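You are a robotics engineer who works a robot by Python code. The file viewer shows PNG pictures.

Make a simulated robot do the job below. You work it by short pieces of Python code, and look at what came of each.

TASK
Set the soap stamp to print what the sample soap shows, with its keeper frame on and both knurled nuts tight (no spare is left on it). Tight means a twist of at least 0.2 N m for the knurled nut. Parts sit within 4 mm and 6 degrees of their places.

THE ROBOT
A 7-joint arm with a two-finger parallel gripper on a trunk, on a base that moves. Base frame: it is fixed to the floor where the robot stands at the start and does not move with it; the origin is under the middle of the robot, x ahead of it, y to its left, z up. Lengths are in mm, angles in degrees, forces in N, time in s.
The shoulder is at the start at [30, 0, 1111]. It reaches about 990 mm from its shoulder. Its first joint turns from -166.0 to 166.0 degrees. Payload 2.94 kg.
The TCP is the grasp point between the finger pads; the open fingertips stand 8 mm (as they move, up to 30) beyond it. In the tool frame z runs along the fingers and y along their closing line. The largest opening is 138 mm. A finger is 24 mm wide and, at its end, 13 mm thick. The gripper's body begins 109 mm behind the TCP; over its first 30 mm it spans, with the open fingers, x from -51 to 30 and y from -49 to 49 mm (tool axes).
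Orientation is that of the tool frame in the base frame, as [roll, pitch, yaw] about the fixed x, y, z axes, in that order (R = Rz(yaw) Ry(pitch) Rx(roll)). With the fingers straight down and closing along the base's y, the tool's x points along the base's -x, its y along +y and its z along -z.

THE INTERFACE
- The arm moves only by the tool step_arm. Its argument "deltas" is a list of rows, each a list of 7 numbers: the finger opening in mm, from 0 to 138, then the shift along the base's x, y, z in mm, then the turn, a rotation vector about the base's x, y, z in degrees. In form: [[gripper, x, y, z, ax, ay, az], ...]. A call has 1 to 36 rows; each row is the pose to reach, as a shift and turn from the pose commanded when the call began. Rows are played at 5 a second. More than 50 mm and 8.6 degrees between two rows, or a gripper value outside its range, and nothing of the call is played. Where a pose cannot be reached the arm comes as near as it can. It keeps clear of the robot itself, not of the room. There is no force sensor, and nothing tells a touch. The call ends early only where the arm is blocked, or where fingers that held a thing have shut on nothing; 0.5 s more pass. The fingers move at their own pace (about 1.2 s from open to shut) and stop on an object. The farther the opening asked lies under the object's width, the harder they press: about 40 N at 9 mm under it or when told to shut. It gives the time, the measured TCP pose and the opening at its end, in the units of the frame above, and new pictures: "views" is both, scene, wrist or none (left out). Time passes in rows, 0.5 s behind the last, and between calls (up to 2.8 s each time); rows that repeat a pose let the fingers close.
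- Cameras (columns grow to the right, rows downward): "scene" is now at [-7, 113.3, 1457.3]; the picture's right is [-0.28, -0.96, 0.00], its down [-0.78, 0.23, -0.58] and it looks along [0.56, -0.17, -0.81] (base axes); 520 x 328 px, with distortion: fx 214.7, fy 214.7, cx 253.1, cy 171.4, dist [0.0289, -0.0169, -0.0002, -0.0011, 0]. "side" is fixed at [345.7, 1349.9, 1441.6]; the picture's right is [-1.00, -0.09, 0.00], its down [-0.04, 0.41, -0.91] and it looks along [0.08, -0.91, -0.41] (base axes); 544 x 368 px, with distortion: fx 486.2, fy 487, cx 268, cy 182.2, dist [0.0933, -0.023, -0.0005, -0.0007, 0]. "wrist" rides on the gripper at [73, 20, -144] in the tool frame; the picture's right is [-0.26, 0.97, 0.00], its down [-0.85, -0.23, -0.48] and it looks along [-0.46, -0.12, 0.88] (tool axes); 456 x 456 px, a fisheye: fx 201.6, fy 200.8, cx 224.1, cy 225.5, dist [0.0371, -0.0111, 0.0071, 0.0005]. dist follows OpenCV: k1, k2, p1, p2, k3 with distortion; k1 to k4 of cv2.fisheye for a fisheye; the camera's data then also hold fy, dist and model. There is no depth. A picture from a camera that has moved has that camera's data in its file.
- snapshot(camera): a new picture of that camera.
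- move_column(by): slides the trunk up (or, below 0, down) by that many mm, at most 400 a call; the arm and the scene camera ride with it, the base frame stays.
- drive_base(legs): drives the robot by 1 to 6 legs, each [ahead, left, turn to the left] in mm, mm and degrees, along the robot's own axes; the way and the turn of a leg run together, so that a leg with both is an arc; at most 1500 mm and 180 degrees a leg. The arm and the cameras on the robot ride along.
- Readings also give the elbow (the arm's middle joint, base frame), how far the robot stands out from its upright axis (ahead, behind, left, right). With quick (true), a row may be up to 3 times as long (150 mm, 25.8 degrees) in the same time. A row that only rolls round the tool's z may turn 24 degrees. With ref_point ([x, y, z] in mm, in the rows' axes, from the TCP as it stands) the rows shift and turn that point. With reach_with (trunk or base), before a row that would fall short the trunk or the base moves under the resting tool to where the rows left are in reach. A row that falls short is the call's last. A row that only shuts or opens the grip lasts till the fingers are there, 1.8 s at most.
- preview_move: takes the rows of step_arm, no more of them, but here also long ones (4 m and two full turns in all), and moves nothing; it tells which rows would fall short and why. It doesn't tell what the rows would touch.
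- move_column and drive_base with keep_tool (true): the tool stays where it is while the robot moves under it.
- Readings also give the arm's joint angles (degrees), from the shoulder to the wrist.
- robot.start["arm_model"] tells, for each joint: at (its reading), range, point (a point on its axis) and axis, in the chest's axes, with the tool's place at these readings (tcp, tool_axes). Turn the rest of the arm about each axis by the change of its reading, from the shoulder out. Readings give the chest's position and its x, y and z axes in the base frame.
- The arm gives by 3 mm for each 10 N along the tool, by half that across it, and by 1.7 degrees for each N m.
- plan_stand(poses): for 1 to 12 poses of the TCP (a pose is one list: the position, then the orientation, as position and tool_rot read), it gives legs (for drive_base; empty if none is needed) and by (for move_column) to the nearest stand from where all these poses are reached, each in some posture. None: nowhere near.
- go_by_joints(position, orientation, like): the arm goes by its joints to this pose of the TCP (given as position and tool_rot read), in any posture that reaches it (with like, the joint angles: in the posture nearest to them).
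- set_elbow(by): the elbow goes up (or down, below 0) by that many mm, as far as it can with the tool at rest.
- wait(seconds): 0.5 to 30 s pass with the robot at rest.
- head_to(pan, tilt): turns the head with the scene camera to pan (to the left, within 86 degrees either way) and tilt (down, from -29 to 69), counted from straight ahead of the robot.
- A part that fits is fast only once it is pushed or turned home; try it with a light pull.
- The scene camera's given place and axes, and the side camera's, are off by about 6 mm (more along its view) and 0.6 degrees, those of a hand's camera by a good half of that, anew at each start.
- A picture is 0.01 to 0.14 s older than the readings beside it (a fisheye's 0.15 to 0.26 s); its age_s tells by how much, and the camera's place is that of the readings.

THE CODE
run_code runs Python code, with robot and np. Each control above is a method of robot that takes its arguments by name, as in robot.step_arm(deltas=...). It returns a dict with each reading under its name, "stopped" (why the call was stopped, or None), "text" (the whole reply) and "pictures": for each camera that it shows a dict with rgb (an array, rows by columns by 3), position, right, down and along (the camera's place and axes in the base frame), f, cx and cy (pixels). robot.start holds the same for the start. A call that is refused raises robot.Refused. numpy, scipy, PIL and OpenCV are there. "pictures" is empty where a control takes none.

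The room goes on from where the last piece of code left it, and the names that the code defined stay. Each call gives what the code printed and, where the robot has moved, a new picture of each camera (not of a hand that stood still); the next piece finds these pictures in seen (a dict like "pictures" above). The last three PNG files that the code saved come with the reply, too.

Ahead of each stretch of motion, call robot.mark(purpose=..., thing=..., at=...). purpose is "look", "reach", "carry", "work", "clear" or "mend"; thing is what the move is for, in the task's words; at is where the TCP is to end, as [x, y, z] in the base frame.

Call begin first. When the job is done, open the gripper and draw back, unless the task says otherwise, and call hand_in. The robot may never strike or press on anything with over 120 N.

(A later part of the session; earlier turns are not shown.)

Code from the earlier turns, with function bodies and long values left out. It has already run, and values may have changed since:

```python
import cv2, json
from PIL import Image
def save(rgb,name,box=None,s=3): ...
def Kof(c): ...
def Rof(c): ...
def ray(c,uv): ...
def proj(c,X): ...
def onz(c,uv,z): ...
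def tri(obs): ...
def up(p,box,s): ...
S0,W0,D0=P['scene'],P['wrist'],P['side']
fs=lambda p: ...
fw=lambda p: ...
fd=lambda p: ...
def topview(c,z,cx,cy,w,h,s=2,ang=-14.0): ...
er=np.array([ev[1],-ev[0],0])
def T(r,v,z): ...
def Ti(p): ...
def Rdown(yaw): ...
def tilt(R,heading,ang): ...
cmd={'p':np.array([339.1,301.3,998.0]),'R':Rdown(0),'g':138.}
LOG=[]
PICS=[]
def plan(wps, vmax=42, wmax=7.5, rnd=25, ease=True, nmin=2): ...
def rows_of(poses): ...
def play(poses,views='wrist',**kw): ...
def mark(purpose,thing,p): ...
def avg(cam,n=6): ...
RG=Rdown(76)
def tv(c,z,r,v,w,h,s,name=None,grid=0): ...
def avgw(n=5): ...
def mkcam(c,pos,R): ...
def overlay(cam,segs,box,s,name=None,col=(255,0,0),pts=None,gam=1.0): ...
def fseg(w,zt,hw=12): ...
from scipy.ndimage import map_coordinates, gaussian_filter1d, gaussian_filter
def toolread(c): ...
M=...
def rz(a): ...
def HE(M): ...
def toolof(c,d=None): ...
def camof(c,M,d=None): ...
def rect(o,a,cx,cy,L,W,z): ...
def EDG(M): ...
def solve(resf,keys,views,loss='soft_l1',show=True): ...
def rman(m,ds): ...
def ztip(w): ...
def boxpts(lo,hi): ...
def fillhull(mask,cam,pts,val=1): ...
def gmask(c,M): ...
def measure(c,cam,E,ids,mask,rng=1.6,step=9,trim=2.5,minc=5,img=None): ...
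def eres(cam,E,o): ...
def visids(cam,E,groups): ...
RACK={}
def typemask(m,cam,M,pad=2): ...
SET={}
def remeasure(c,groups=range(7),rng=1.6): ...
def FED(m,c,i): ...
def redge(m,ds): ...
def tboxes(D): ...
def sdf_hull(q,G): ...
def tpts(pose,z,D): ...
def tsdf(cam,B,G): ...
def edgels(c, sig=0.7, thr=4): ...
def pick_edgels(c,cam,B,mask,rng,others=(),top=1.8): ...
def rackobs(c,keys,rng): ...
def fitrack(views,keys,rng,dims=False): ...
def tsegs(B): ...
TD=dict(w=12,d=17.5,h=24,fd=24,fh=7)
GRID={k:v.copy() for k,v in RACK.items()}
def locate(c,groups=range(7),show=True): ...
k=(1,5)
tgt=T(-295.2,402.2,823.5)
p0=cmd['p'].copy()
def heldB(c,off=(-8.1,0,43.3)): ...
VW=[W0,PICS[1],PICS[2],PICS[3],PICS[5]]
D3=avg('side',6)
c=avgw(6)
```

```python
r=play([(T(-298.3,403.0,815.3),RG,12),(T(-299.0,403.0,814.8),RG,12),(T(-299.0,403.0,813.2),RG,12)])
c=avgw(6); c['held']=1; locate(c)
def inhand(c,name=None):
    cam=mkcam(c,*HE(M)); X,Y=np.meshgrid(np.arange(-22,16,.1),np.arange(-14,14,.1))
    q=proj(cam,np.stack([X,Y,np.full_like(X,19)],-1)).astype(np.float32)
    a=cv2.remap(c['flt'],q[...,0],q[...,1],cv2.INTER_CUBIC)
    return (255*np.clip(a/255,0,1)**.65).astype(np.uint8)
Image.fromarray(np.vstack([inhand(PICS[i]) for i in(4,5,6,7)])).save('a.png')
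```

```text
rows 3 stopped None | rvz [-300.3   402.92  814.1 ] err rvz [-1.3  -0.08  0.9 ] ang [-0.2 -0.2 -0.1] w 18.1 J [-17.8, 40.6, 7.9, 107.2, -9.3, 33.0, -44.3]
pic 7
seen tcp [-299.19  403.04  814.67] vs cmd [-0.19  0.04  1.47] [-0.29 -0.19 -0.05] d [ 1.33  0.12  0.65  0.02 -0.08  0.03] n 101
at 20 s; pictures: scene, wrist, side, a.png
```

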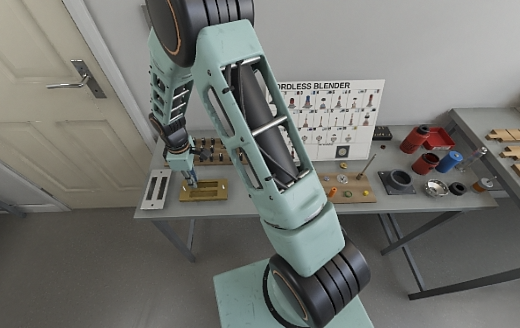

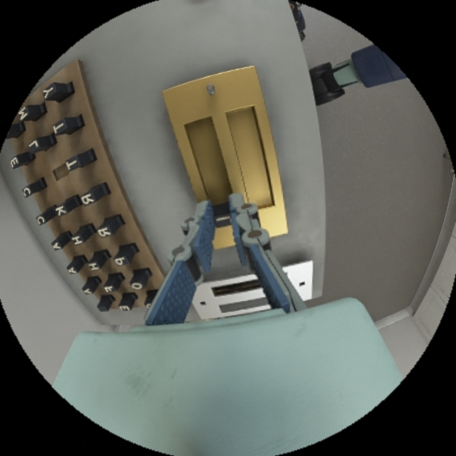

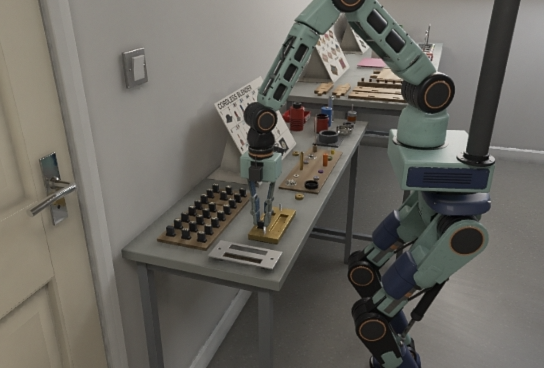

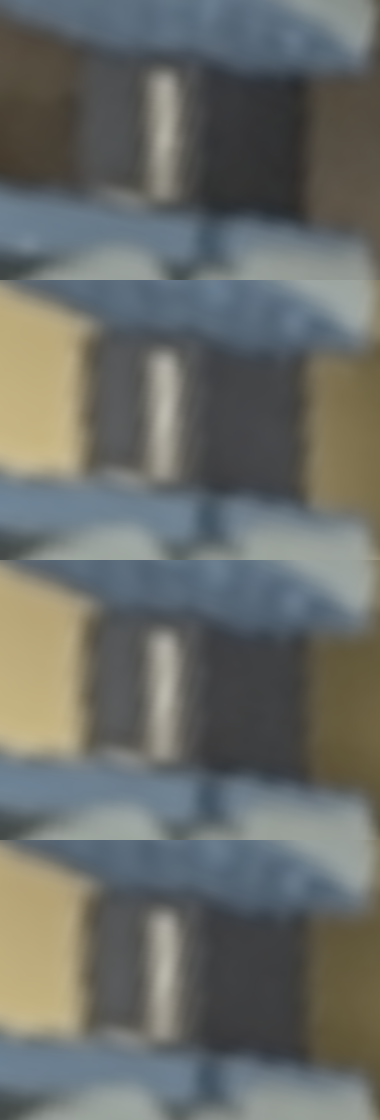

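```python
def clear(name,g=28,up_=30,R=None):
    R=R or cmd['R']; p=cmd['p'].copy(); mark('clear',name,p+[0,0,up_])
    r=play([(p,R,g)]+[(p+[0,0,up_*f],R,g) for f in(.2,.62,1)]); c=avgw(4); return c
SET[0,0]=np.array([-307.2,402.9,0])
c=clear('letter type L'); locate(c)
ZF=766.6
def show_set(c,name='a.png',box=(170,130,300,250),s=8):
    return overlay(camof(c,M),sum([tsegs(tpts(v,ZF,TD))[12:] for v in SET.values()],[])+list(EDG(M)[[0,1,2,3,8,9,10,11,16,17,18,19]]),box,s,name,gam=.8)
show_set(c,'a.png',(190,170,290,235),12);
tv(c,ZF+29,-300,395,60,70,14,'b.png',5);
```

```text
rows 4 stopped None | rvz [-299.96  402.8   843.5 ] err rvz [-0.96 -0.2   0.3 ] ang [-0.2 -0.1 -0.1] w 28.1 J [-18.2, 36.8, 7.3, 107.6, -7.3, 36.2, -46.0]
pic 8
seen tcp [-299.58  402.37  842.9 ] vs cmd [-0.58 -0.63 -0.3 ] [-0.28 -0.18 -0.1 ] d [ 0.24 -0.66 -0.45 -0.04 -0.1   0.03] n 103
at 22 s; pictures: scene, wrist, side, a.png, b.png
```

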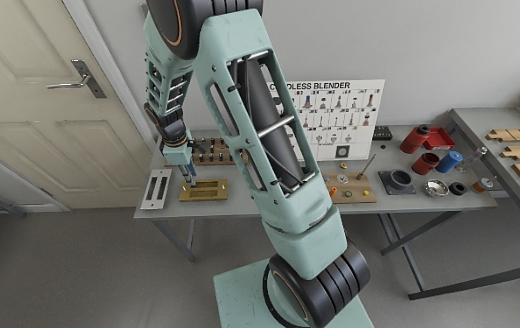

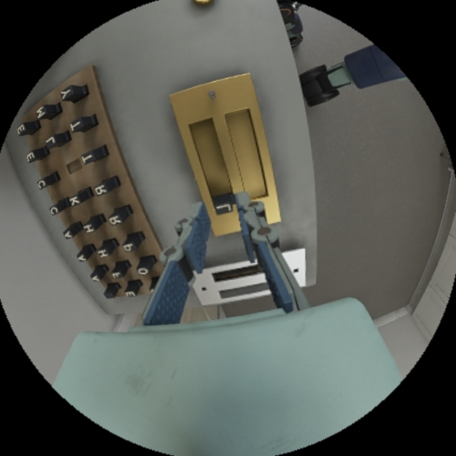

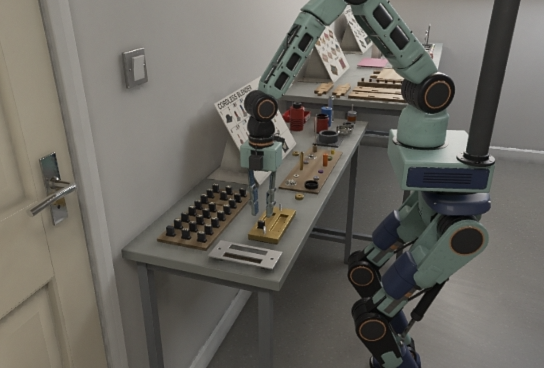

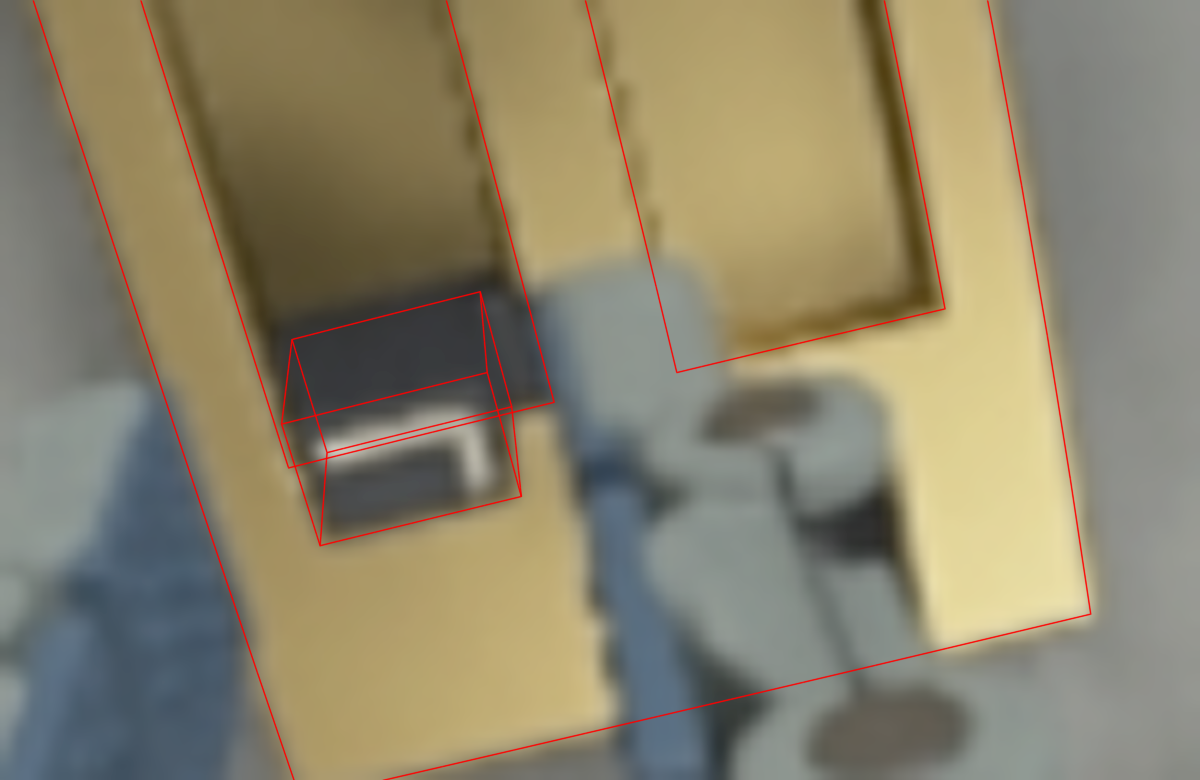

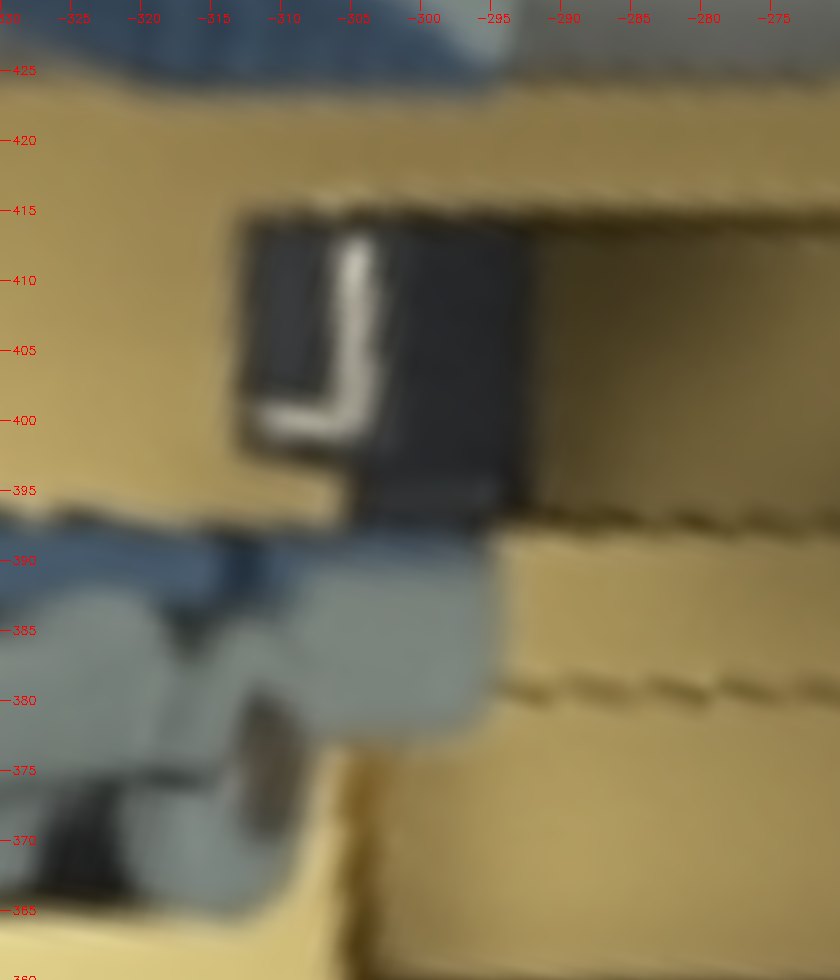

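```python
def tv(c,z,r,v,w,h,s,name=None,grid=0,gam=.75,cam=None):
    cam=cam or camof(c,M)
    U,V=np.meshgrid((np.arange(int(w*s))+.5)/s-w/2+r,v+h/2-(np.arange(int(h*s))+.5)/s)
    q=proj(cam,np.stack([U,V,np.full_like(U,z)],-1)).astype(np.float32)
    a=cv2.remap(c.get('flt',c['rgb'].astype(np.float32)),q[...,0],q[...,1],cv2.INTER_CUBIC)
    a=(255*np.clip(a/255,0,1)**gam).astype(np.uint8)
    if grid:
        for x in np.arange(np.ceil((r-w/2)/grid)*grid,r+w/2,grid):
            X=int((x-r+w/2)*s); cv2.line(a,(X,0),(X,10),(255,0,0),1); cv2.putText(a,str(int(x)),(X-14,22),0,.4,(255,0,0),1)
        for y in np.arange(np.ceil((v-h/2)/grid)*grid,v+h/2,grid):
            Y=int((v+h/2-y)*s); cv2.line(a,(0,Y),(10,Y),(255,0,0),1); cv2.putText(a,str(int(y)),(12,Y+4),0,.4,(255,0,0),1)
    if name: Image.fromarray(a).save(name)
    return a
ST={}
def reach(k,name):
    ST.update(k=k,name='letter type '+name)
    tgt=T(GRID[k][0]+8.5,GRID[k][1]-.2,810.5)
    mark('reach',ST['name'],tgt)
    pl=plan([(tgt+[0,0,34],RG,28),(tgt,RG,28)],vmax=32,rnd=15)
    pl=pl[:-1]+[(tgt+[0,0,2],RG,28),pl[-1]]
    play(pl); c=avgw(4); p,R=locate(c); ST['off']=GRID[k][0]-p[0]; ST['zg']=p[2]; ST['pic']=c
    print('offset by grid',ST['off'],GRID[k][1]-p[1])
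    return tv(c,793,*GRID[k][:2],50,44,8,None,10)
a=reach((0,3),'A')
locate(PICS[3]); b=tv(PICS[3],793,*GRID[1,5][:2],50,44,8,None,10)
Image.fromarray(np.hstack([b,a])).save('a.png')
```

```text
rows 11 stopped None | rvz [-280.2   623.23  812.5 ] err rvz [-1.4   0.93  2.  ] ang [-0.2 -0.2 -0.1] w 28.1 J [-6.9, 64.3, 7.8, 57.6, -8.2, 58.9, -61.3]
pic 9
seen tcp [-279.79  622.79  811.48] vs cmd [-1.    0.49  0.98] [-0.07 -0.06 -0.05] d [ 0.26 -0.36 -1.01  0.2   0.12  0.03] n 143
offset by grid -7.499765692484175 -0.29251809315587707
seen tcp [-199.99  576.58  810.83] vs cmd [-0.74  0.87  0.33] [ 0.13 -0.14 -0.01] d [ 0.08  0.23 -0.03  0.11  0.01  0.01] n 125
at 24 s; pictures: scene, wrist, side, a.png
```

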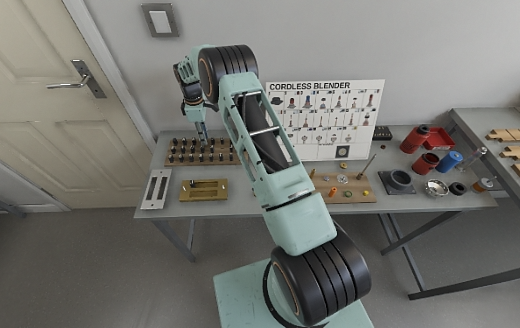

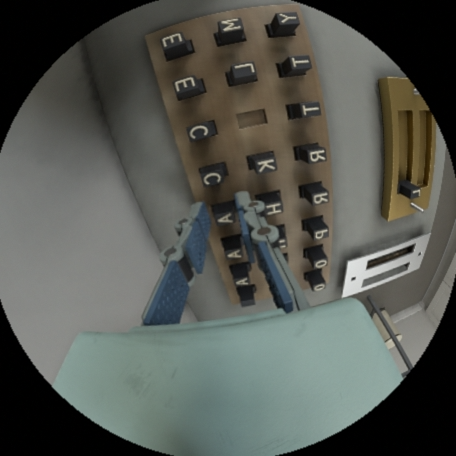

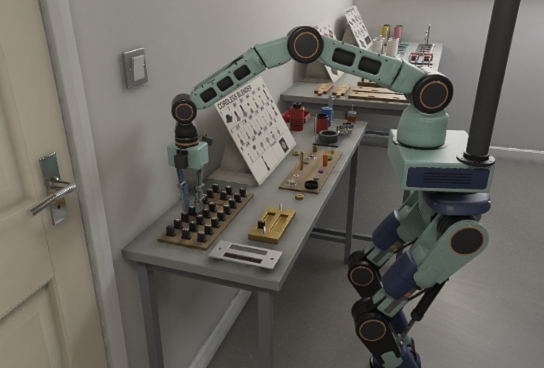

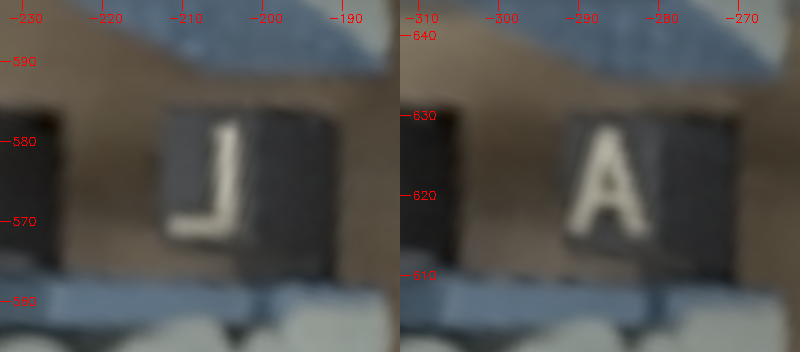

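```python
PITCH=12.0; R0=-307.0
def stamp_locate(c): return locate(c)
def prof(c):
    cam=mkcam(c,*HE(M)); xs=np.arange(-22,16,.1); X,Y=np.meshgrid(xs,np.arange(-6,4,.25))
    q=proj(cam,np.stack([X,Y,np.full_like(X,19)],-1)).astype(np.float32)
    a=cv2.remap(c['flt'],q[...,0],q[...,1],cv2.INTER_CUBIC).mean(0)@[.5,.5,0]; g=gaussian_filter1d(a,4,order=1)
    k=(xs>5.5)&(xs<13); return xs[k][np.argmax(g[k])]
print('L bottom edge',[round(prof(PICS[i]),2) for i in(5,6,7)])
def carry(row,i,side=3.0):
    RACK.pop(ST['k'],None); ST.update(row=row,i=i)
    ST['seat']=814.6+ST['zg']-810.9; ST['vc']=M['sv']+(19.05 if row==0 else -19.05)
    ST['rt']=R0+PITCH*i-ST['off']
    tgt=T(ST['rt']+.7+side,ST['vc']+.25,ST['seat']+10.8); p0=cmd['p'].copy()
    mark('carry',ST['name'],T(ST['rt'],ST['vc'],ST['seat']))
    a=p0.copy();a[2]=856;b=tgt+2*er;b[2]=857
    pl=plan([(a,RG,12),(b,RG,12),(tgt,RG,12)],vmax=30,rnd=13)
    pl=[(p0,RG,12)]+[(p,R,12) for p,R,g in pl[:-1]]+[(tgt+[0,0,2],RG,12),(tgt,RG,12)]
    play(pl); c=avgw(5); c['held']=1; p,R=locate(c); ST['hov']=(p,R); ST['e']=prof(c)
    foot=p+R.apply([ST['off'],0,48]); ST['dv']=ST['vc']-foot[1]
    print('foot',foot,'dv',ST['dv'],'bottom edge',ST['e'])
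    return overlay(camof(c,M),tsegs(heldB(c,(ST['off'],0,48+ST['zg']-810.9)))[:12],(185,170,285,250),6,None,gam=.7)
Image.fromarray(carry(0,1)).save('a.png')
```

```text
L bottom edge [np.float64(8.8), np.float64(8.9), np.float64(8.9)]
rows 14 stopped None | rvz [-284.34  403.81  825.1 ] err rvz [-0.54  0.74 -0.88] ang [-0.2 -0.2 -0.1] w 17.9 J [-15.8, 38.3, 8.2, 109.3, -9.1, 33.3, -45.9]
pic 10
seen tcp [-283.84  403.39  825.73] vs cmd [-0.04  0.32 -0.24] [-0.22 -0.22 -0.08] d [-0.18 -0.36 -0.07  0.01 -0.05  0.05] n 105
foot [-291.15  403.22  777.7 ] dv -0.39680837840734284 bottom edge 9.900000000000453
at 28 s; pictures: scene, wrist, side, a.png
```

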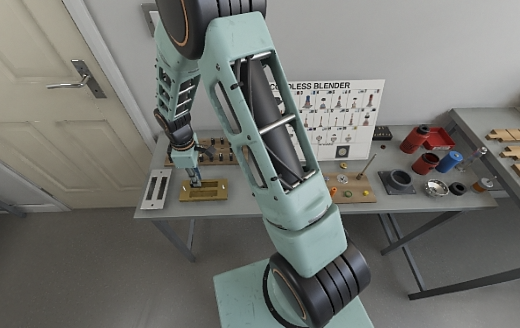

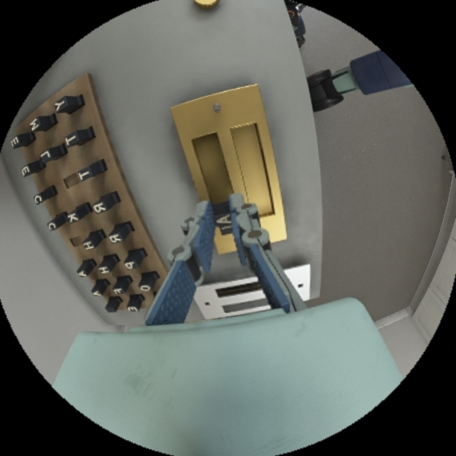

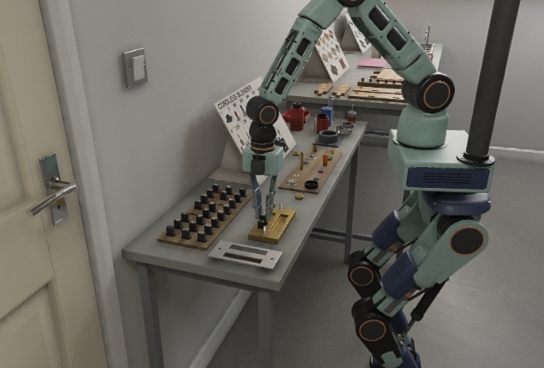

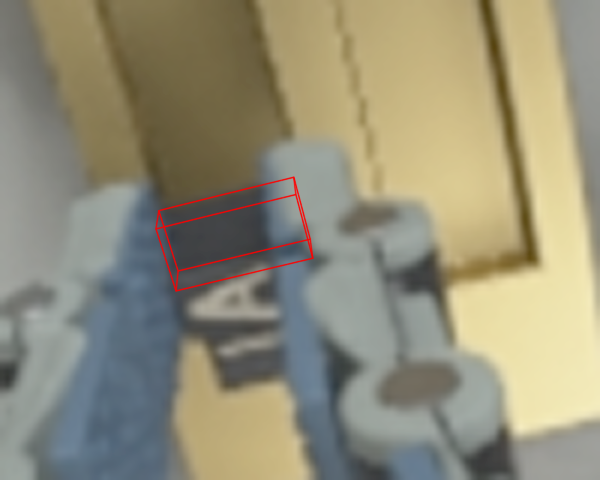

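```python
def insert(push=.4):
    offi=-7.8+(ST['e']-8.9)*1.18-(ST['zg']-810.9)*.385; off=.65*offi+.35*ST['off']; ST['off2']=off
    q=Ti(cmd['p']); er_=.5*(ST['hov'][0][0]-q[0])+.5*(-.5)
    rf=R0+PITCH*ST['i']-off-er_-push; v=q[1]+.7*ST['dv']; z=ST['seat']; R=cmd['R']
    print('offset',round(offi,2),round(ST['off'],2),'slide',round(q[0]-rf,2))
    play([(T(q[0],v,q[2]-1.2),R,12),(T(q[0]-.3,v,z+5.5),R,12),(T(max(rf+1.5,q[0]-1.2),v,z+1.6),R,12),(T(rf,v,z+.9),R,12),(T(rf,v,z-.7),R,12)])
    c=avgw(5); c['held']=1; p,Rr=locate(c); ft=p+Rr.apply([off,0,48+ST['zg']-810.9])
    print('foot',ft,'nominal r',R0+PITCH*ST['i'],'edge',round(prof(c),2)); SET[ST['row'],ST['i']]=np.array([ft[0],ft[1],0]); ST['ft']=ft
    return np.vstack([inhand(PICS[-2]),inhand(c)])
Image.fromarray(insert()).save('a.png')
```

```text
offset -6.84 -7.5 slide 4.26
rows 5 stopped None | rvz [-289.38  403.37  814.8 ] err rvz [-1.32  0.58  0.32] ang [-0.2 -0.2 -0.1] w 17.9 J [-16.6, 39.8, 7.9, 108.5, -9.4, 32.5, -45.3]
pic 11
seen tcp [-288.69  403.18  815.16] vs cmd [-0.63  0.39  0.68] [-0.24 -0.22 -0.06] d [ 1.07  0.21  0.1   0.04 -0.07  0.03] n 101
foot [-295.57  402.99  766.56] nominal r -295.0 edge 9.9
at 29 s; pictures: scene, wrist, side, a.png
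```

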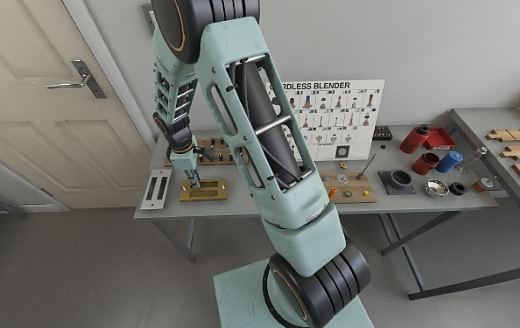

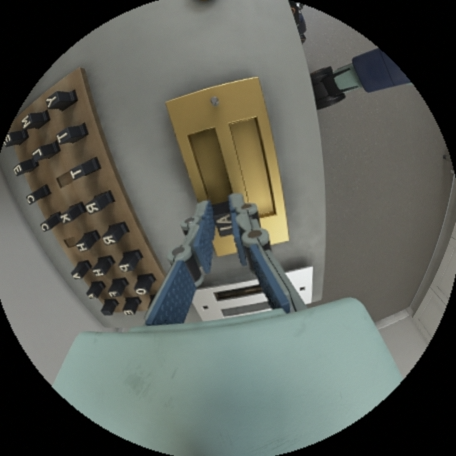

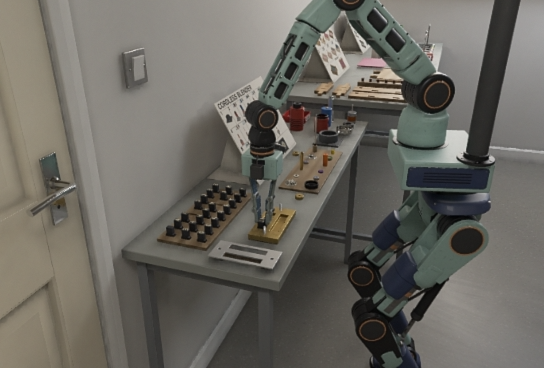

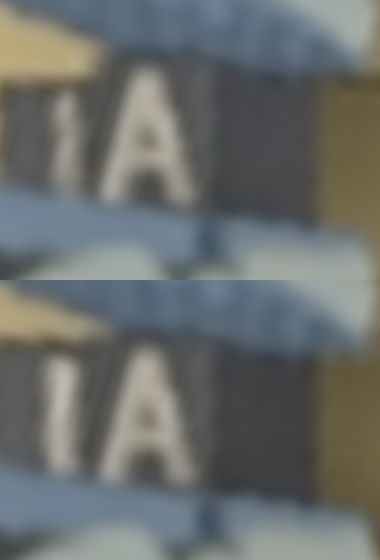

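```python
GOFF=9.3
def reach(k,name,g=28):
    ST.update(k=k,name='letter type '+name)
    tgt=T(GRID[k][0]+GOFF,GRID[k][1]-.4,810.4)
    mark('reach',ST['name'],tgt)
    pl=plan([(tgt+[0,0,34],RG,g),(tgt,RG,g)],vmax=32,rnd=15)
    pl=[(p,R,g) for p,R,_ in pl[:-1]]+[(tgt+[0,0,2],RG,g),pl[-1]]
    play(pl); c=avgw(4); p,R=locate(c); ST['off']=GRID[k][0]-p[0]+.3; ST['zg']=p[2]; ST['pic']=c
    print('offset by grid',round(ST['off'],2),round(GRID[k][1]-p[1],2))
    return tv(c,792,*GRID[k][:2],50,70,8,None,10)
def let_go(g=28):
    c=clear(ST['name'],g); locate(c); return tv(c,ZF+30,-264.7,384,120,70,8,None,10)
a=let_go(); b=reach((2,1),'O')
Image.fromarray(np.hstack([a,b])).save('a.png')
```

```text
rows 4 stopped None | rvz [-288.97  402.55  845.1 ] err rvz [-0.91 -0.24  0.62] ang [-0.2 -0.2 -0.1] w 28.1 J [-17.2, 36.0, 7.2, 108.9, -7.1, 35.8, -47.1]
pic 12
seen tcp [-288.79  401.91  844.15] vs cmd [-0.74 -0.88 -0.32] [-0.32 -0.2  -0.09] d [ 0.59 -1.06 -1.18 -0.07 -0.09  0.02] n 103
rows 9 stopped None | rvz [-359.08  531.21  809.4 ] err rvz [-0.17  0.31 -1.  ] ang [-0.3 -0.2 -0.1] w 28.1 J [-16.7, 57.6, 7.4, 71.7, -7.9, 51.5, -50.2]
pic 13
seen tcp [-359.33  531.77  809.97] vs cmd [-0.43  0.87 -0.43] [-0.34 -0.16  0.01] d [ 0.15  0.35  0.47 -0.08  0.    0.08] n 156
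offset by grid -8.57 -0.47
at 33 s; pictures: scene, wrist, side, a.png
```

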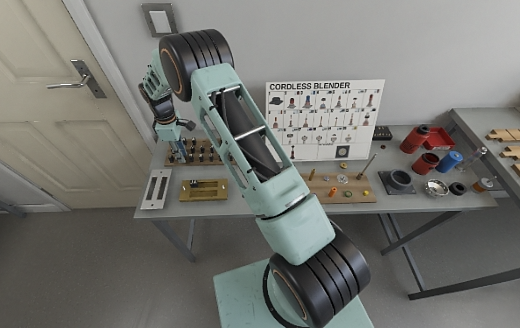

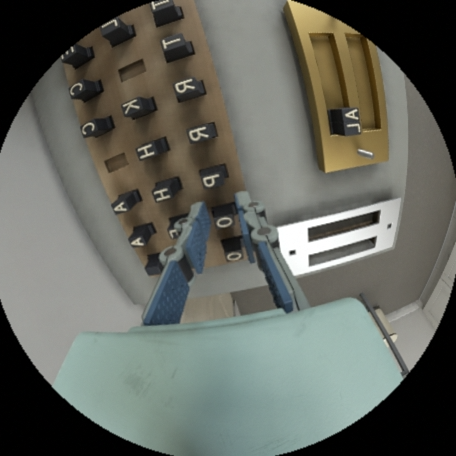

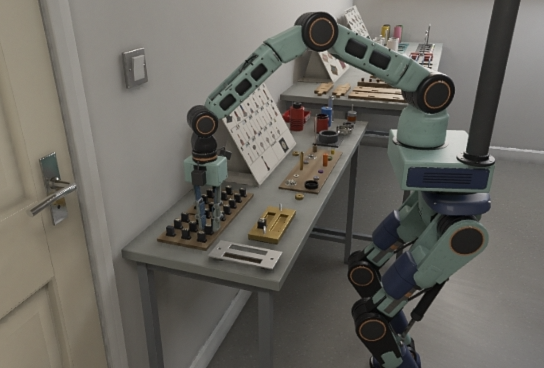

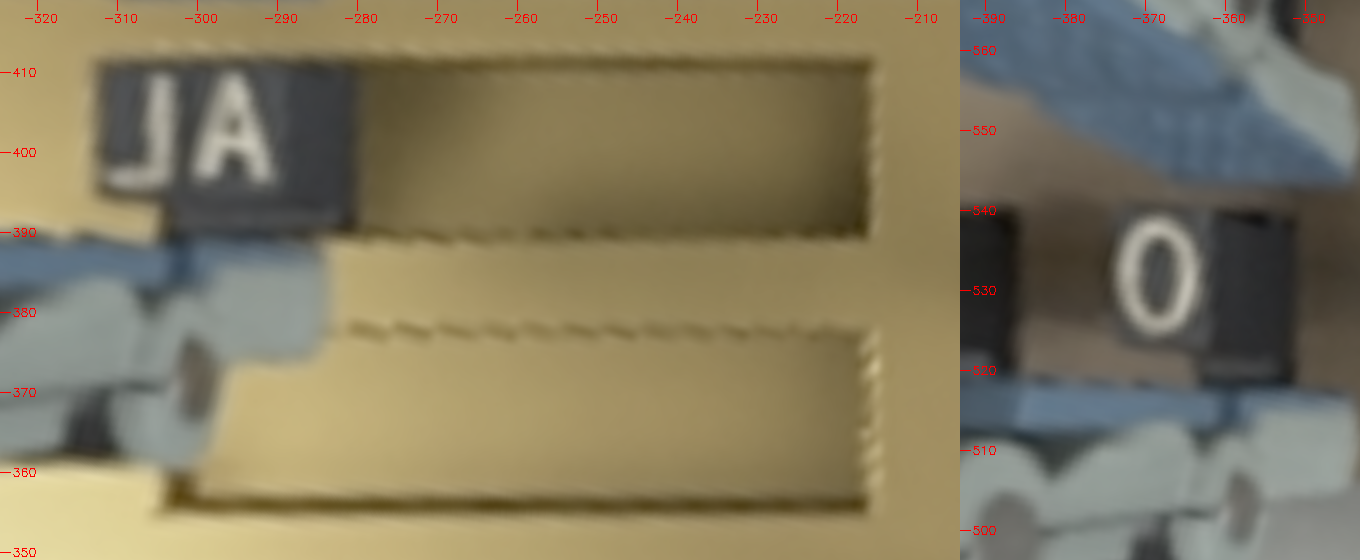

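```python
R0=-307.3
def ok_hover():
    w=LOG[-1][1]['width']; offi=-7.8+(ST['e']-8.9)*1.18-(ST['zg']-810.9)*.385
    good=LOG[-1][1]['stopped'] is None and 17<w<19 and abs(ST['dv'])<1.6 and abs(offi-ST['off'])<1.3
    if not good: print('HOLD',w,ST['dv'],offi,ST['off'])
    return good
def pad(a,h): return np.pad(a,((0,h-a.shape[0]),(0,0),(0,0)))
def hs(L,name='a.png'): h=max(a.shape[0] for a in L); Image.fromarray(np.hstack([pad(a,h) for a in L])).save(name)
L=[carry(0,2)]
if ok_hover(): L.append(insert())
hs(L)
```

```text
rows 12 stopped None | rvz [-272.23  404.04  824.8 ] err rvz [-1.2   0.97  0.33] ang [-0.  -0.1 -0.1] w 17.6 J [-15.1, 37.5, 7.6, 110.9, -8.9, 32.2, -47.3]
pic 14
seen tcp [-271.57  404.41  825.32] vs cmd [-0.54  1.34  0.86] [ 0.05 -0.21 -0.08] d [ 1.05  0.15  0.38  0.07 -0.12 -0.02] n 99
foot [-279.97  404.46  777.29] dv -1.6427079456109368 bottom edge 8.100000000000428
HOLD 17.6 -1.6427079456109368 -8.384434039427944 -8.571103714281275
at 36 s; pictures: scene, wrist, side, a.png
```

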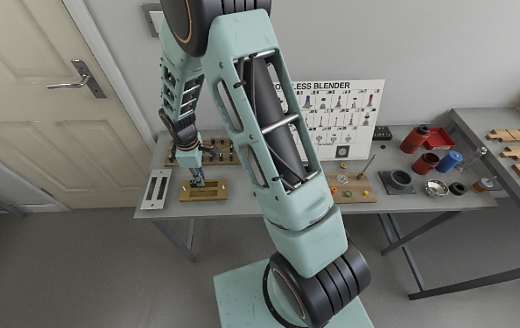

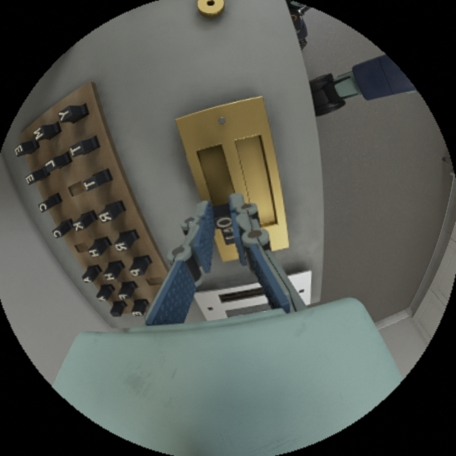

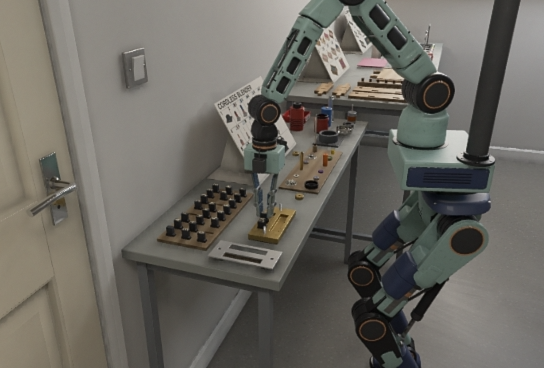

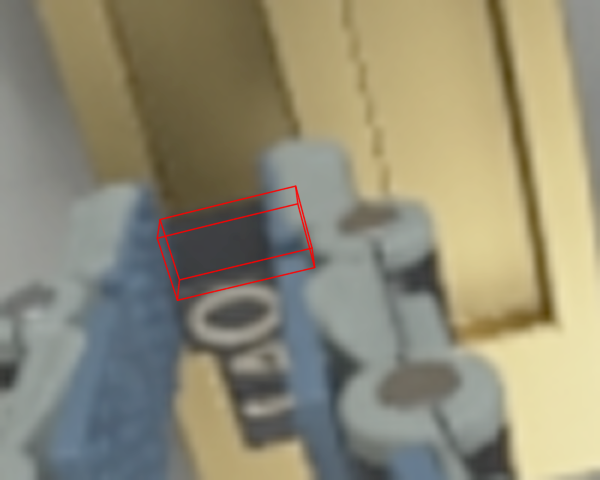

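```python
def insert(push=.4):
    offi=-7.8+(ST['e']-8.9)*1.18-(ST['zg']-810.9)*.385; off=.65*offi+.35*ST['off']; ST['off2']=off
    q=Ti(cmd['p']); er_=.6*(ST['hov'][0][0]-q[0])+.4*(-.5)+.17
    rf=R0+PITCH*ST['i']-off-er_-push; v=q[1]+.9*ST['dv']; z=ST['seat']; R=cmd['R']
    print('offset',round(offi,2),round(ST['off'],2),'slide',round(q[0]-rf,2))
    play([(T(q[0],v,q[2]-.8),R,12),(T(q[0]-.3,v,z+5.5),R,12),(T(max(rf+1.5,q[0]-1.2),v,z+1.6),R,12),(T(rf,v,z+.8),R,12),(T(rf,v,z-.9),R,12)])
    c=avgw(5); c['held']=1; p,Rr=locate(c); ft=p+Rr.apply([off,0,48+ST['zg']-810.9]); ST['e2']=prof(c)
    print('foot',ft,'nominal r',R0+PITCH*ST['i'],'edge',round(ST['e2'],2)); SET[ST['row'],ST['i']]=np.array([ft[0],ft[1],0]); ST['ft']=ft
    return np.vstack([inhand(PICS[-2]),inhand(c)])
hs([insert()])
```

```text
offset -8.38 -8.57 slide 3.87
rows 5 stopped None | rvz [-275.14  402.08  815.1 ] err rvz [-0.25  0.49  2.33] ang [ 0.3 -0.1 -0.1] w 17.6 J [-16.1, 38.9, 7.2, 110.7, -9.3, 30.8, -46.3]
pic 15
seen tcp [-275.31  402.14  814.39] vs cmd [-0.41  0.55  1.63] [ 0.2  -0.27 -0.12] d [ 0.34  0.22 -0.73 -0.02 -0.15  0.04] n 100
foot [-283.54  402.32  767.29] nominal r -283.3 edge 8.0
at 37 s; pictures: scene, wrist, side, a.png
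```

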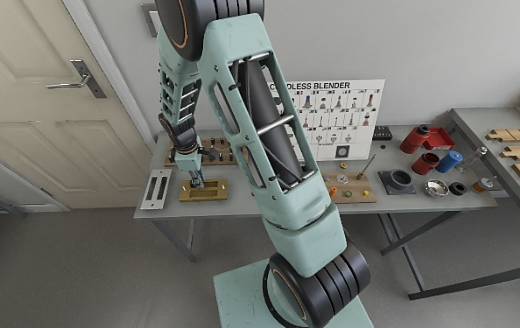

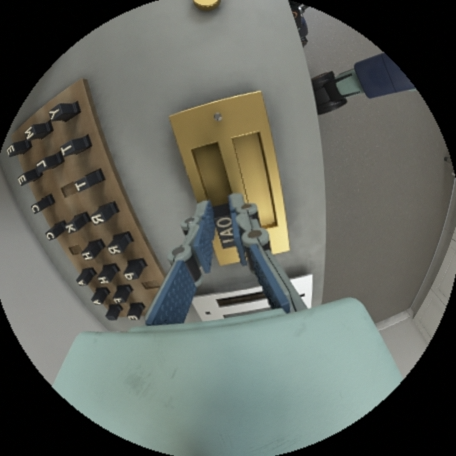

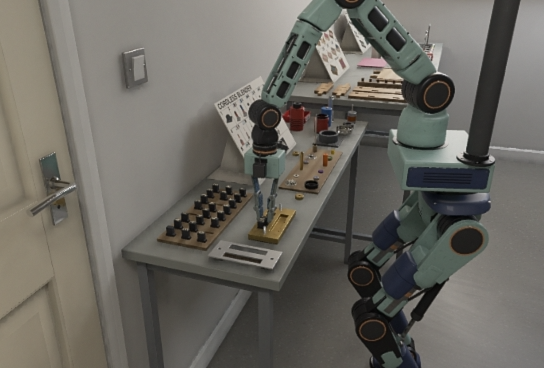

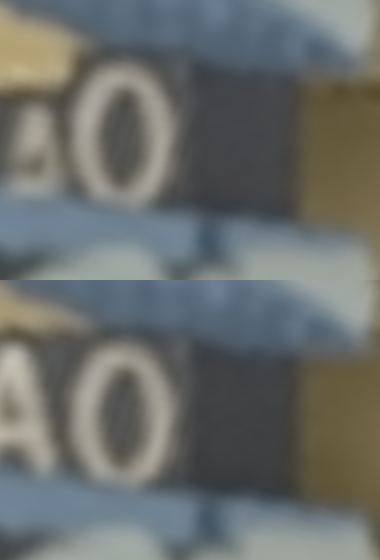

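```python
VC={0:403.0,1:364.9}
def carry(row,i,side=3.0,zt=856):
    RACK.pop(ST['k'],None); ST.update(row=row,i=i)
    ST['seat']=814.6+ST['zg']-810.9; ST['vc']=VC[row]
    ST['rt']=R0+PITCH*i-ST['off']
    tgt=T(ST['rt']+.4+side,ST['vc']-.2,ST['seat']+10.8); p0=cmd['p'].copy()
    mark('carry',ST['name'],T(ST['rt'],ST['vc'],ST['seat']))
    a=p0.copy();a[2]=856;b=tgt+2*er;b[2]=zt+1
    pl=plan([(a,RG,12),(b,RG,12),(tgt,RG,12)],vmax=30,rnd=13)
    pl=[(p0,RG,12)]+[(p,R,12) for p,R,g in pl[:-1]]+[(tgt+[0,0,2],RG,12),(tgt,RG,12)]
    play(pl); c=avgw(5); c['held']=1; p,R=locate(c); ST['hov']=(p,R); ST['e']=prof(c)
    foot=p+R.apply([ST['off'],0,48]); ST['dv']=ST['vc']-foot[1]
    print('foot',foot,'dv',round(ST['dv'],2),'bottom edge',round(ST['e'],2))
    return overlay(camof(c,M),tsegs(heldB(c,(ST['off'],0,48+ST['zg']-810.9)))[:12],(195,170,265,260),6,None,gam=.7)
def cycle(k,name,row,i,g=28,zt=856):
    a=let_go(g); Image.fromarray(a).save('a.png'); L=[reach(k,name)]
    if LOG[-1][1]['stopped'] is None and -10.3<ST['off']<-6.6:
        L.append(carry(row,i,zt=zt))
        if ok_hover(): L.append(insert())
    hs(L,'b.png')
cycle((0,4),'C',0,3)
```

```text
rows 4 stopped None | rvz [-275.44  401.18  842.6 ] err rvz [-0.54 -0.41 -0.17] ang [ 0.3 -0.1 -0.1] w 27.6 J [-15.4, 35.2, 8.0, 111.2, -8.6, 34.1, -46.7]
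pic 16
seen tcp [-275.42  400.99  842.04] vs cmd [-0.52 -0.6  -0.73] [ 0.22 -0.15 -0.15] d [ 0.52 -0.09 -0.8  -0.03 -0.06 -0.04] n 97
rows 11 stopped None | rvz [-238.12  623.1   810.8 ] err rvz [-0.12  1.4   0.4 ] ang [ 0.2 -0.1 -0.1] w 27.6 J [-2.8, 61.0, 8.7, 64.6, -9.4, 55.0, -63.4]
pic 17
seen tcp [-238.51  621.96  812.2 ] vs cmd [-0.52  0.26  1.8 ] [ 0.27 -0.07 -0.04] d [ 0.08 -1.15  0.71  0.15  0.05  0.08] n 134
offset by grid -8.48 0.14
rows 14 stopped None | rvz [-259.91  402.17  827.7 ] err rvz [-0.5  -0.63  1.  ] ang [-0.2  0.  -0.1] w 18.0 J [-13.9, 36.6, 7.5, 112.4, -8.4, 31.5, -48.8]
pic 18
seen tcp [-259.14  402.79  827.05] vs cmd [ 0.27 -0.01  0.35] [-0.14 -0.11 -0.15] d [ 0.36  0.13 -0.56  0.04 -0.1  -0.02] n 91
foot [-267.53  402.7   779.03] dv 0.3 bottom edge 8.3
offset -9.01 -8.48 slide 3.59
rows 5 stopped None | rvz [-262.56  403.26  814.9 ] err rvz [ 0.45  0.19 -0.1 ] ang [-0.1  0.  -0.1] w 18.0 J [-14.5, 38.3, 7.1, 112.0, -8.8, 30.2, -48.2]
pic 19
seen tcp [-262.83  403.16  816.09] vs cmd [0.18 0.09 1.09] [-0.1  -0.11 -0.12] d [ 0.24  0.04  0.33  0.05 -0.09 -0.03] n 96
foot [-271.56  403.1   766.77] nominal r -271.3 edge 8.3
at 46 s; pictures: scene, wrist, side, a.png, b.png
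```

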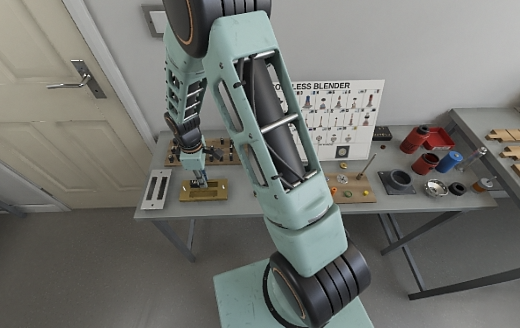

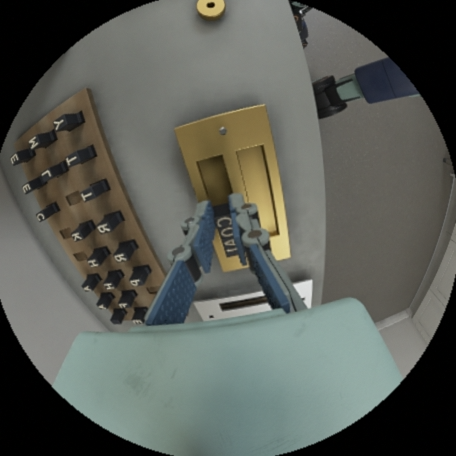

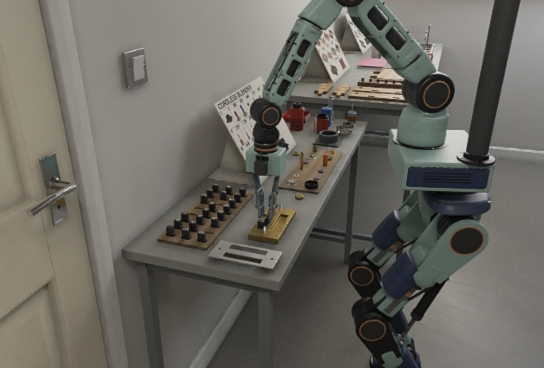

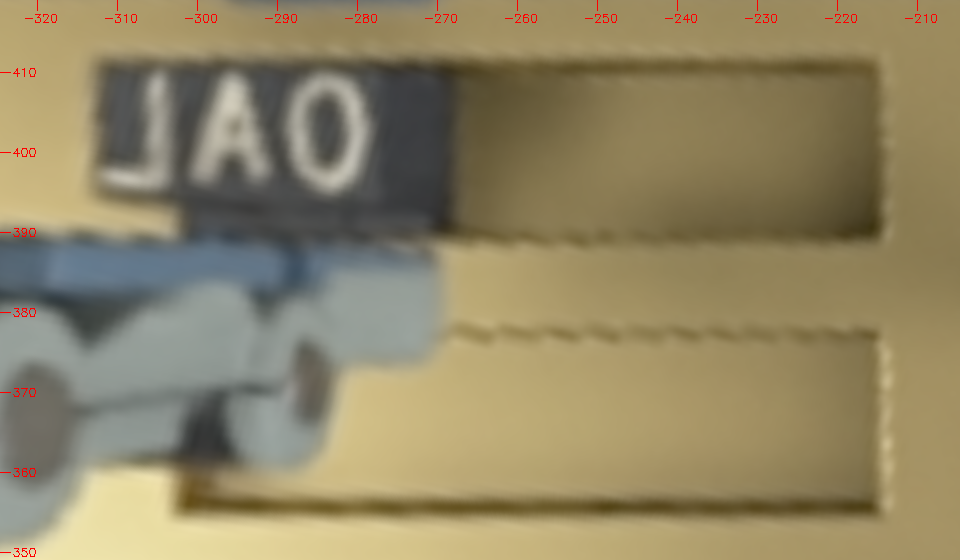

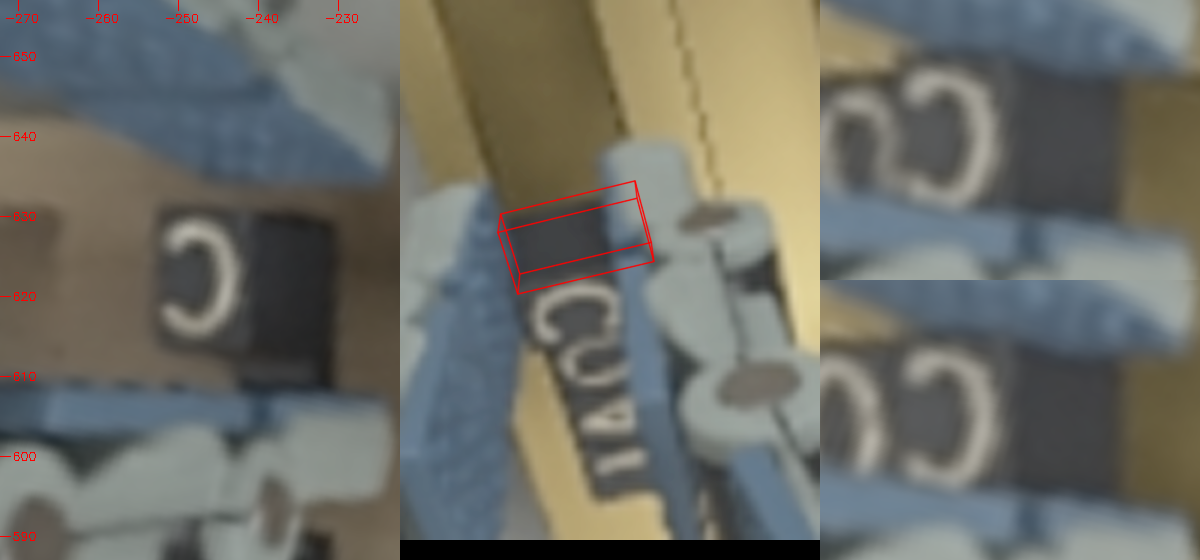

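```python
cycle((2,3),'R',0,4)
```

```text
rows 4 stopped None | rvz [-262.27  403.75  845.9 ] err rvz [0.75 0.68 0.9 ] ang [-0.2  0.1 -0.1] w 27.9 J [-13.6, 34.4, 8.1, 112.2, -8.1, 34.0, -48.8]
pic 20
seen tcp [-262.76  403.4   845.09] vs cmd [0.25 0.33 0.09] [-0.13 -0.02 -0.11] d [ 0.36  0.3  -0.37  0.05 -0.07 -0.02] n 93
rows 8 stopped None | rvz [-279.14  531.35  810.6 ] err rvz [-0.23  1.25  0.2 ] ang [-0.2  0.  -0.1] w 27.9 J [-9.0, 51.6, 8.2, 84.3, -9.0, 44.9, -55.4]
pic 21
seen tcp [-278.79  530.84  812.11] vs cmd [0.12 0.74 1.71] [-0.16 -0.01 -0.12] d [ 0.91 -0.66  0.94  0.04 -0.01  0.04] n 156
offset by grid -9.12 -0.34
rows 11 stopped None | rvz [-247.2   402.86  827.  ] err rvz [-0.42  0.06  0.39] ang [-0.2  0.  -0.1] w 18.0 J [-11.6, 36.0, 8.5, 113.8, -9.6, 31.0, -49.1]
pic 22
seen tcp [-246.56  402.94  828.44] vs cmd [0.22 0.14 1.83] [-0.17 -0.11 -0.11] d [ 1.14  0.12  1.65  0.09 -0.08  0.01] n 82
foot [-255.6   402.82  780.42] dv 0.18 bottom edge 8.1
offset -9.21 -9.12 slide 3.84
rows 5 stopped None | rvz [-251.52  402.82  815.6 ] err rvz [-0.9  -0.15  0.69] ang [-0.2  0.  -0.1] w 18.0 J [-13.5, 37.5, 6.8, 113.4, -8.2, 29.7, -49.8]
pic 23
seen tcp [-250.91  402.6   815.43] vs cmd [-0.29 -0.36  0.52] [-0.2  -0.14 -0.15] d [ 0.65 -0.54 -0.52 -0.03 -0.1  -0.03] n 88
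foot [-259.97  402.45  766.2 ] nominal r -259.3 edge 8.1
at 54 s; pictures: scene, wrist, side, a.png, b.png
```

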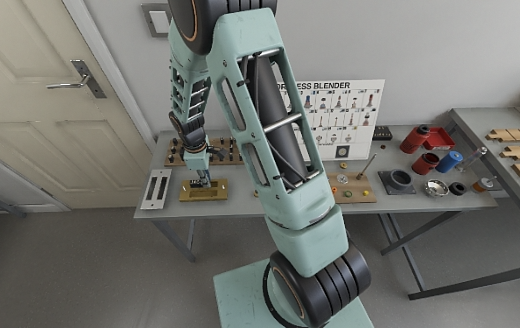

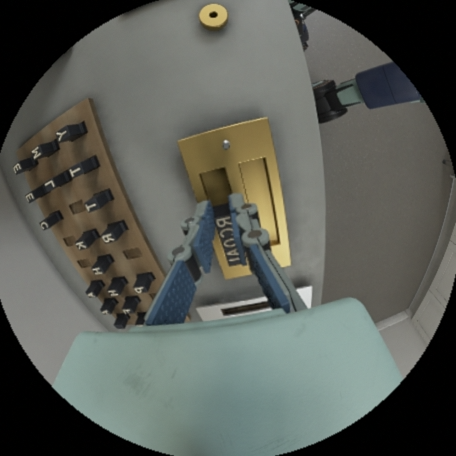

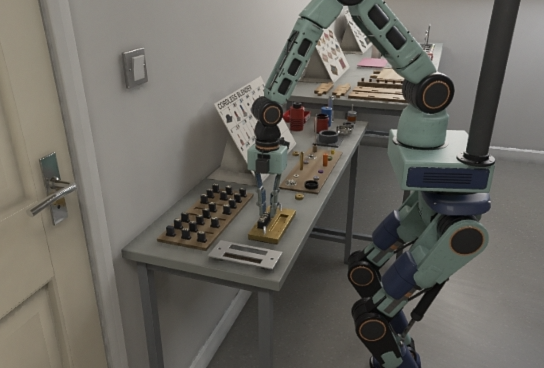

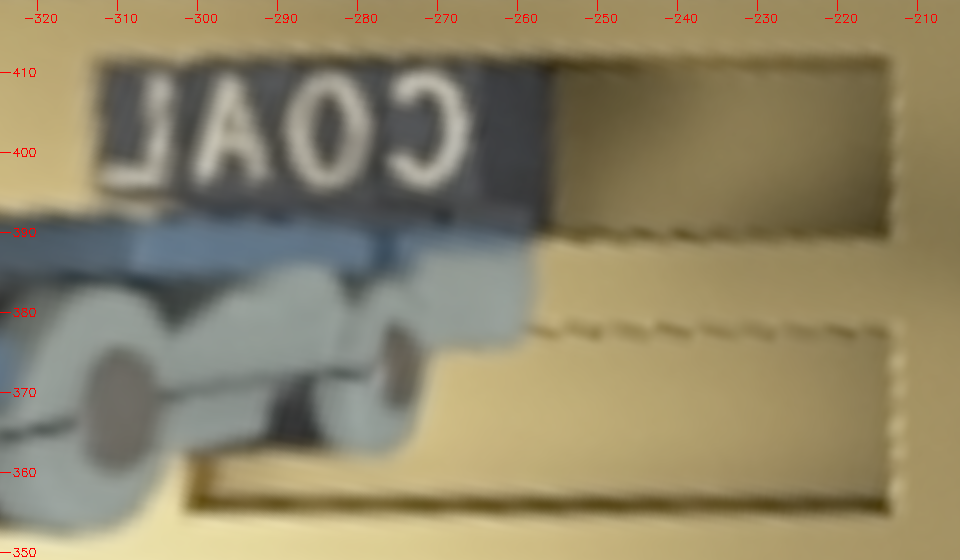

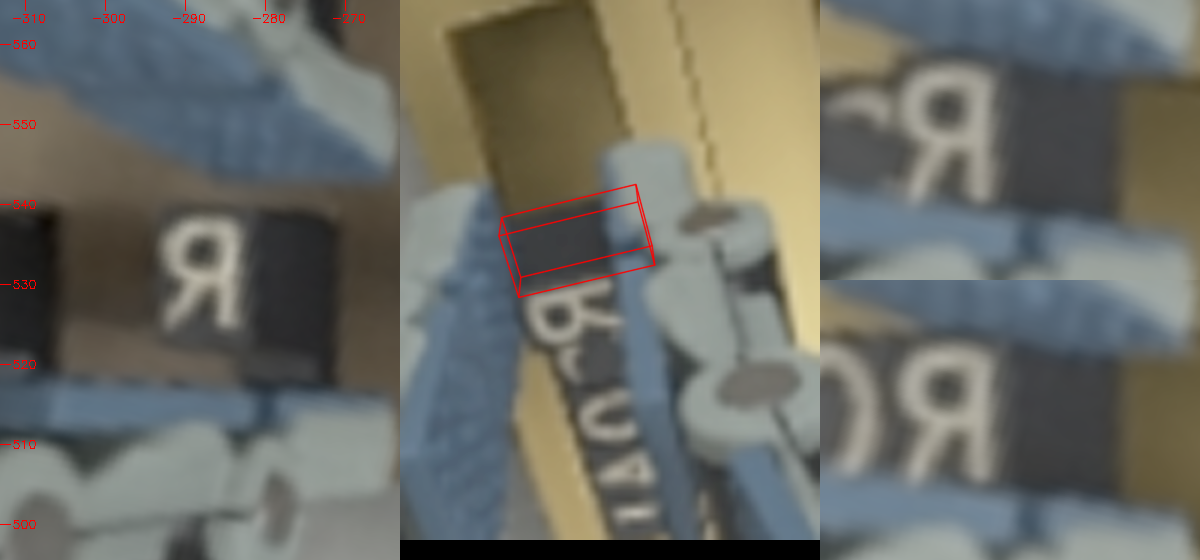

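```python
GOFF=9.0
cycle((0,2),'A',0,5)
```

```text
rows 4 stopped None | rvz [-251.52  403.23  845.4 ] err rvz [-0.9   0.27  0.49] ang [-0.2  0.  -0.1] w 27.9 J [-12.8, 33.7, 7.6, 113.5, -7.7, 33.3, -50.3]
pic 24
seen tcp [-250.85  402.73  844.73] vs cmd [-0.23 -0.23 -0.19] [-0.17 -0.05 -0.15] d [ 0.45 -0.62 -0.56  0.02 -0.01 -0.02] n 83
rows 12 stopped None | rvz [-318.59  621.8   809.6 ] err rvz [-0.3 -0.7 -0.8] ang [-0.3 -0.1 -0.1] w 27.9 J [-10.2, 67.6, 8.2, 51.0, -8.5, 62.1, -58.5]
pic 25
seen tcp [-318.58  622.2   810.62] vs cmd [-0.29 -0.29  0.22] [-0.1  -0.11  0.03] d [0.03 0.4  1.46 0.18 0.02 0.15] n 96
offset by grid -8.41 0.69
rows 15 stopped None | rvz [-235.54  401.55  825.5 ] err rvz [-0.05 -1.25  0.38] ang [-0.1 -0.1 -0.2] w 18.0 J [-10.5, 35.5, 8.3, 115.3, -9.7, 29.9, -50.1]
pic 26
seen tcp [-234.26  401.5   826.97] vs cmd [ 1.23 -1.3   1.85] [-0.1  -0.09 -0.17] d [ 1.5  -0.91  1.89  0.04 -0.03  0.  ] n 65
foot [-242.59  401.44  778.96] dv 1.56 bottom edge 7.8
offset -8.99 -8.41 slide 4.13
rows 5 stopped None | rvz [-240.39  401.57  814.7 ] err rvz [-0.77 -2.63  1.28] ang [-0.3 -0.2 -0.1] w 18.0 J [-11.3, 37.4, 8.0, 114.3, -10.0, 29.3, -49.5]
pic 27
seen tcp [-239.18  402.89  814.41] vs cmd [ 0.44 -1.31  0.99] [-0.39 -0.33 -0.07] d [ 0.76  0.55  0.51 -0.03 -0.12 -0.05] n 71
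foot [-247.7   402.58  766.64] nominal r -247.3 edge 7.7
at 63 s; pictures: scene, wrist, side, a.png, b.png
```

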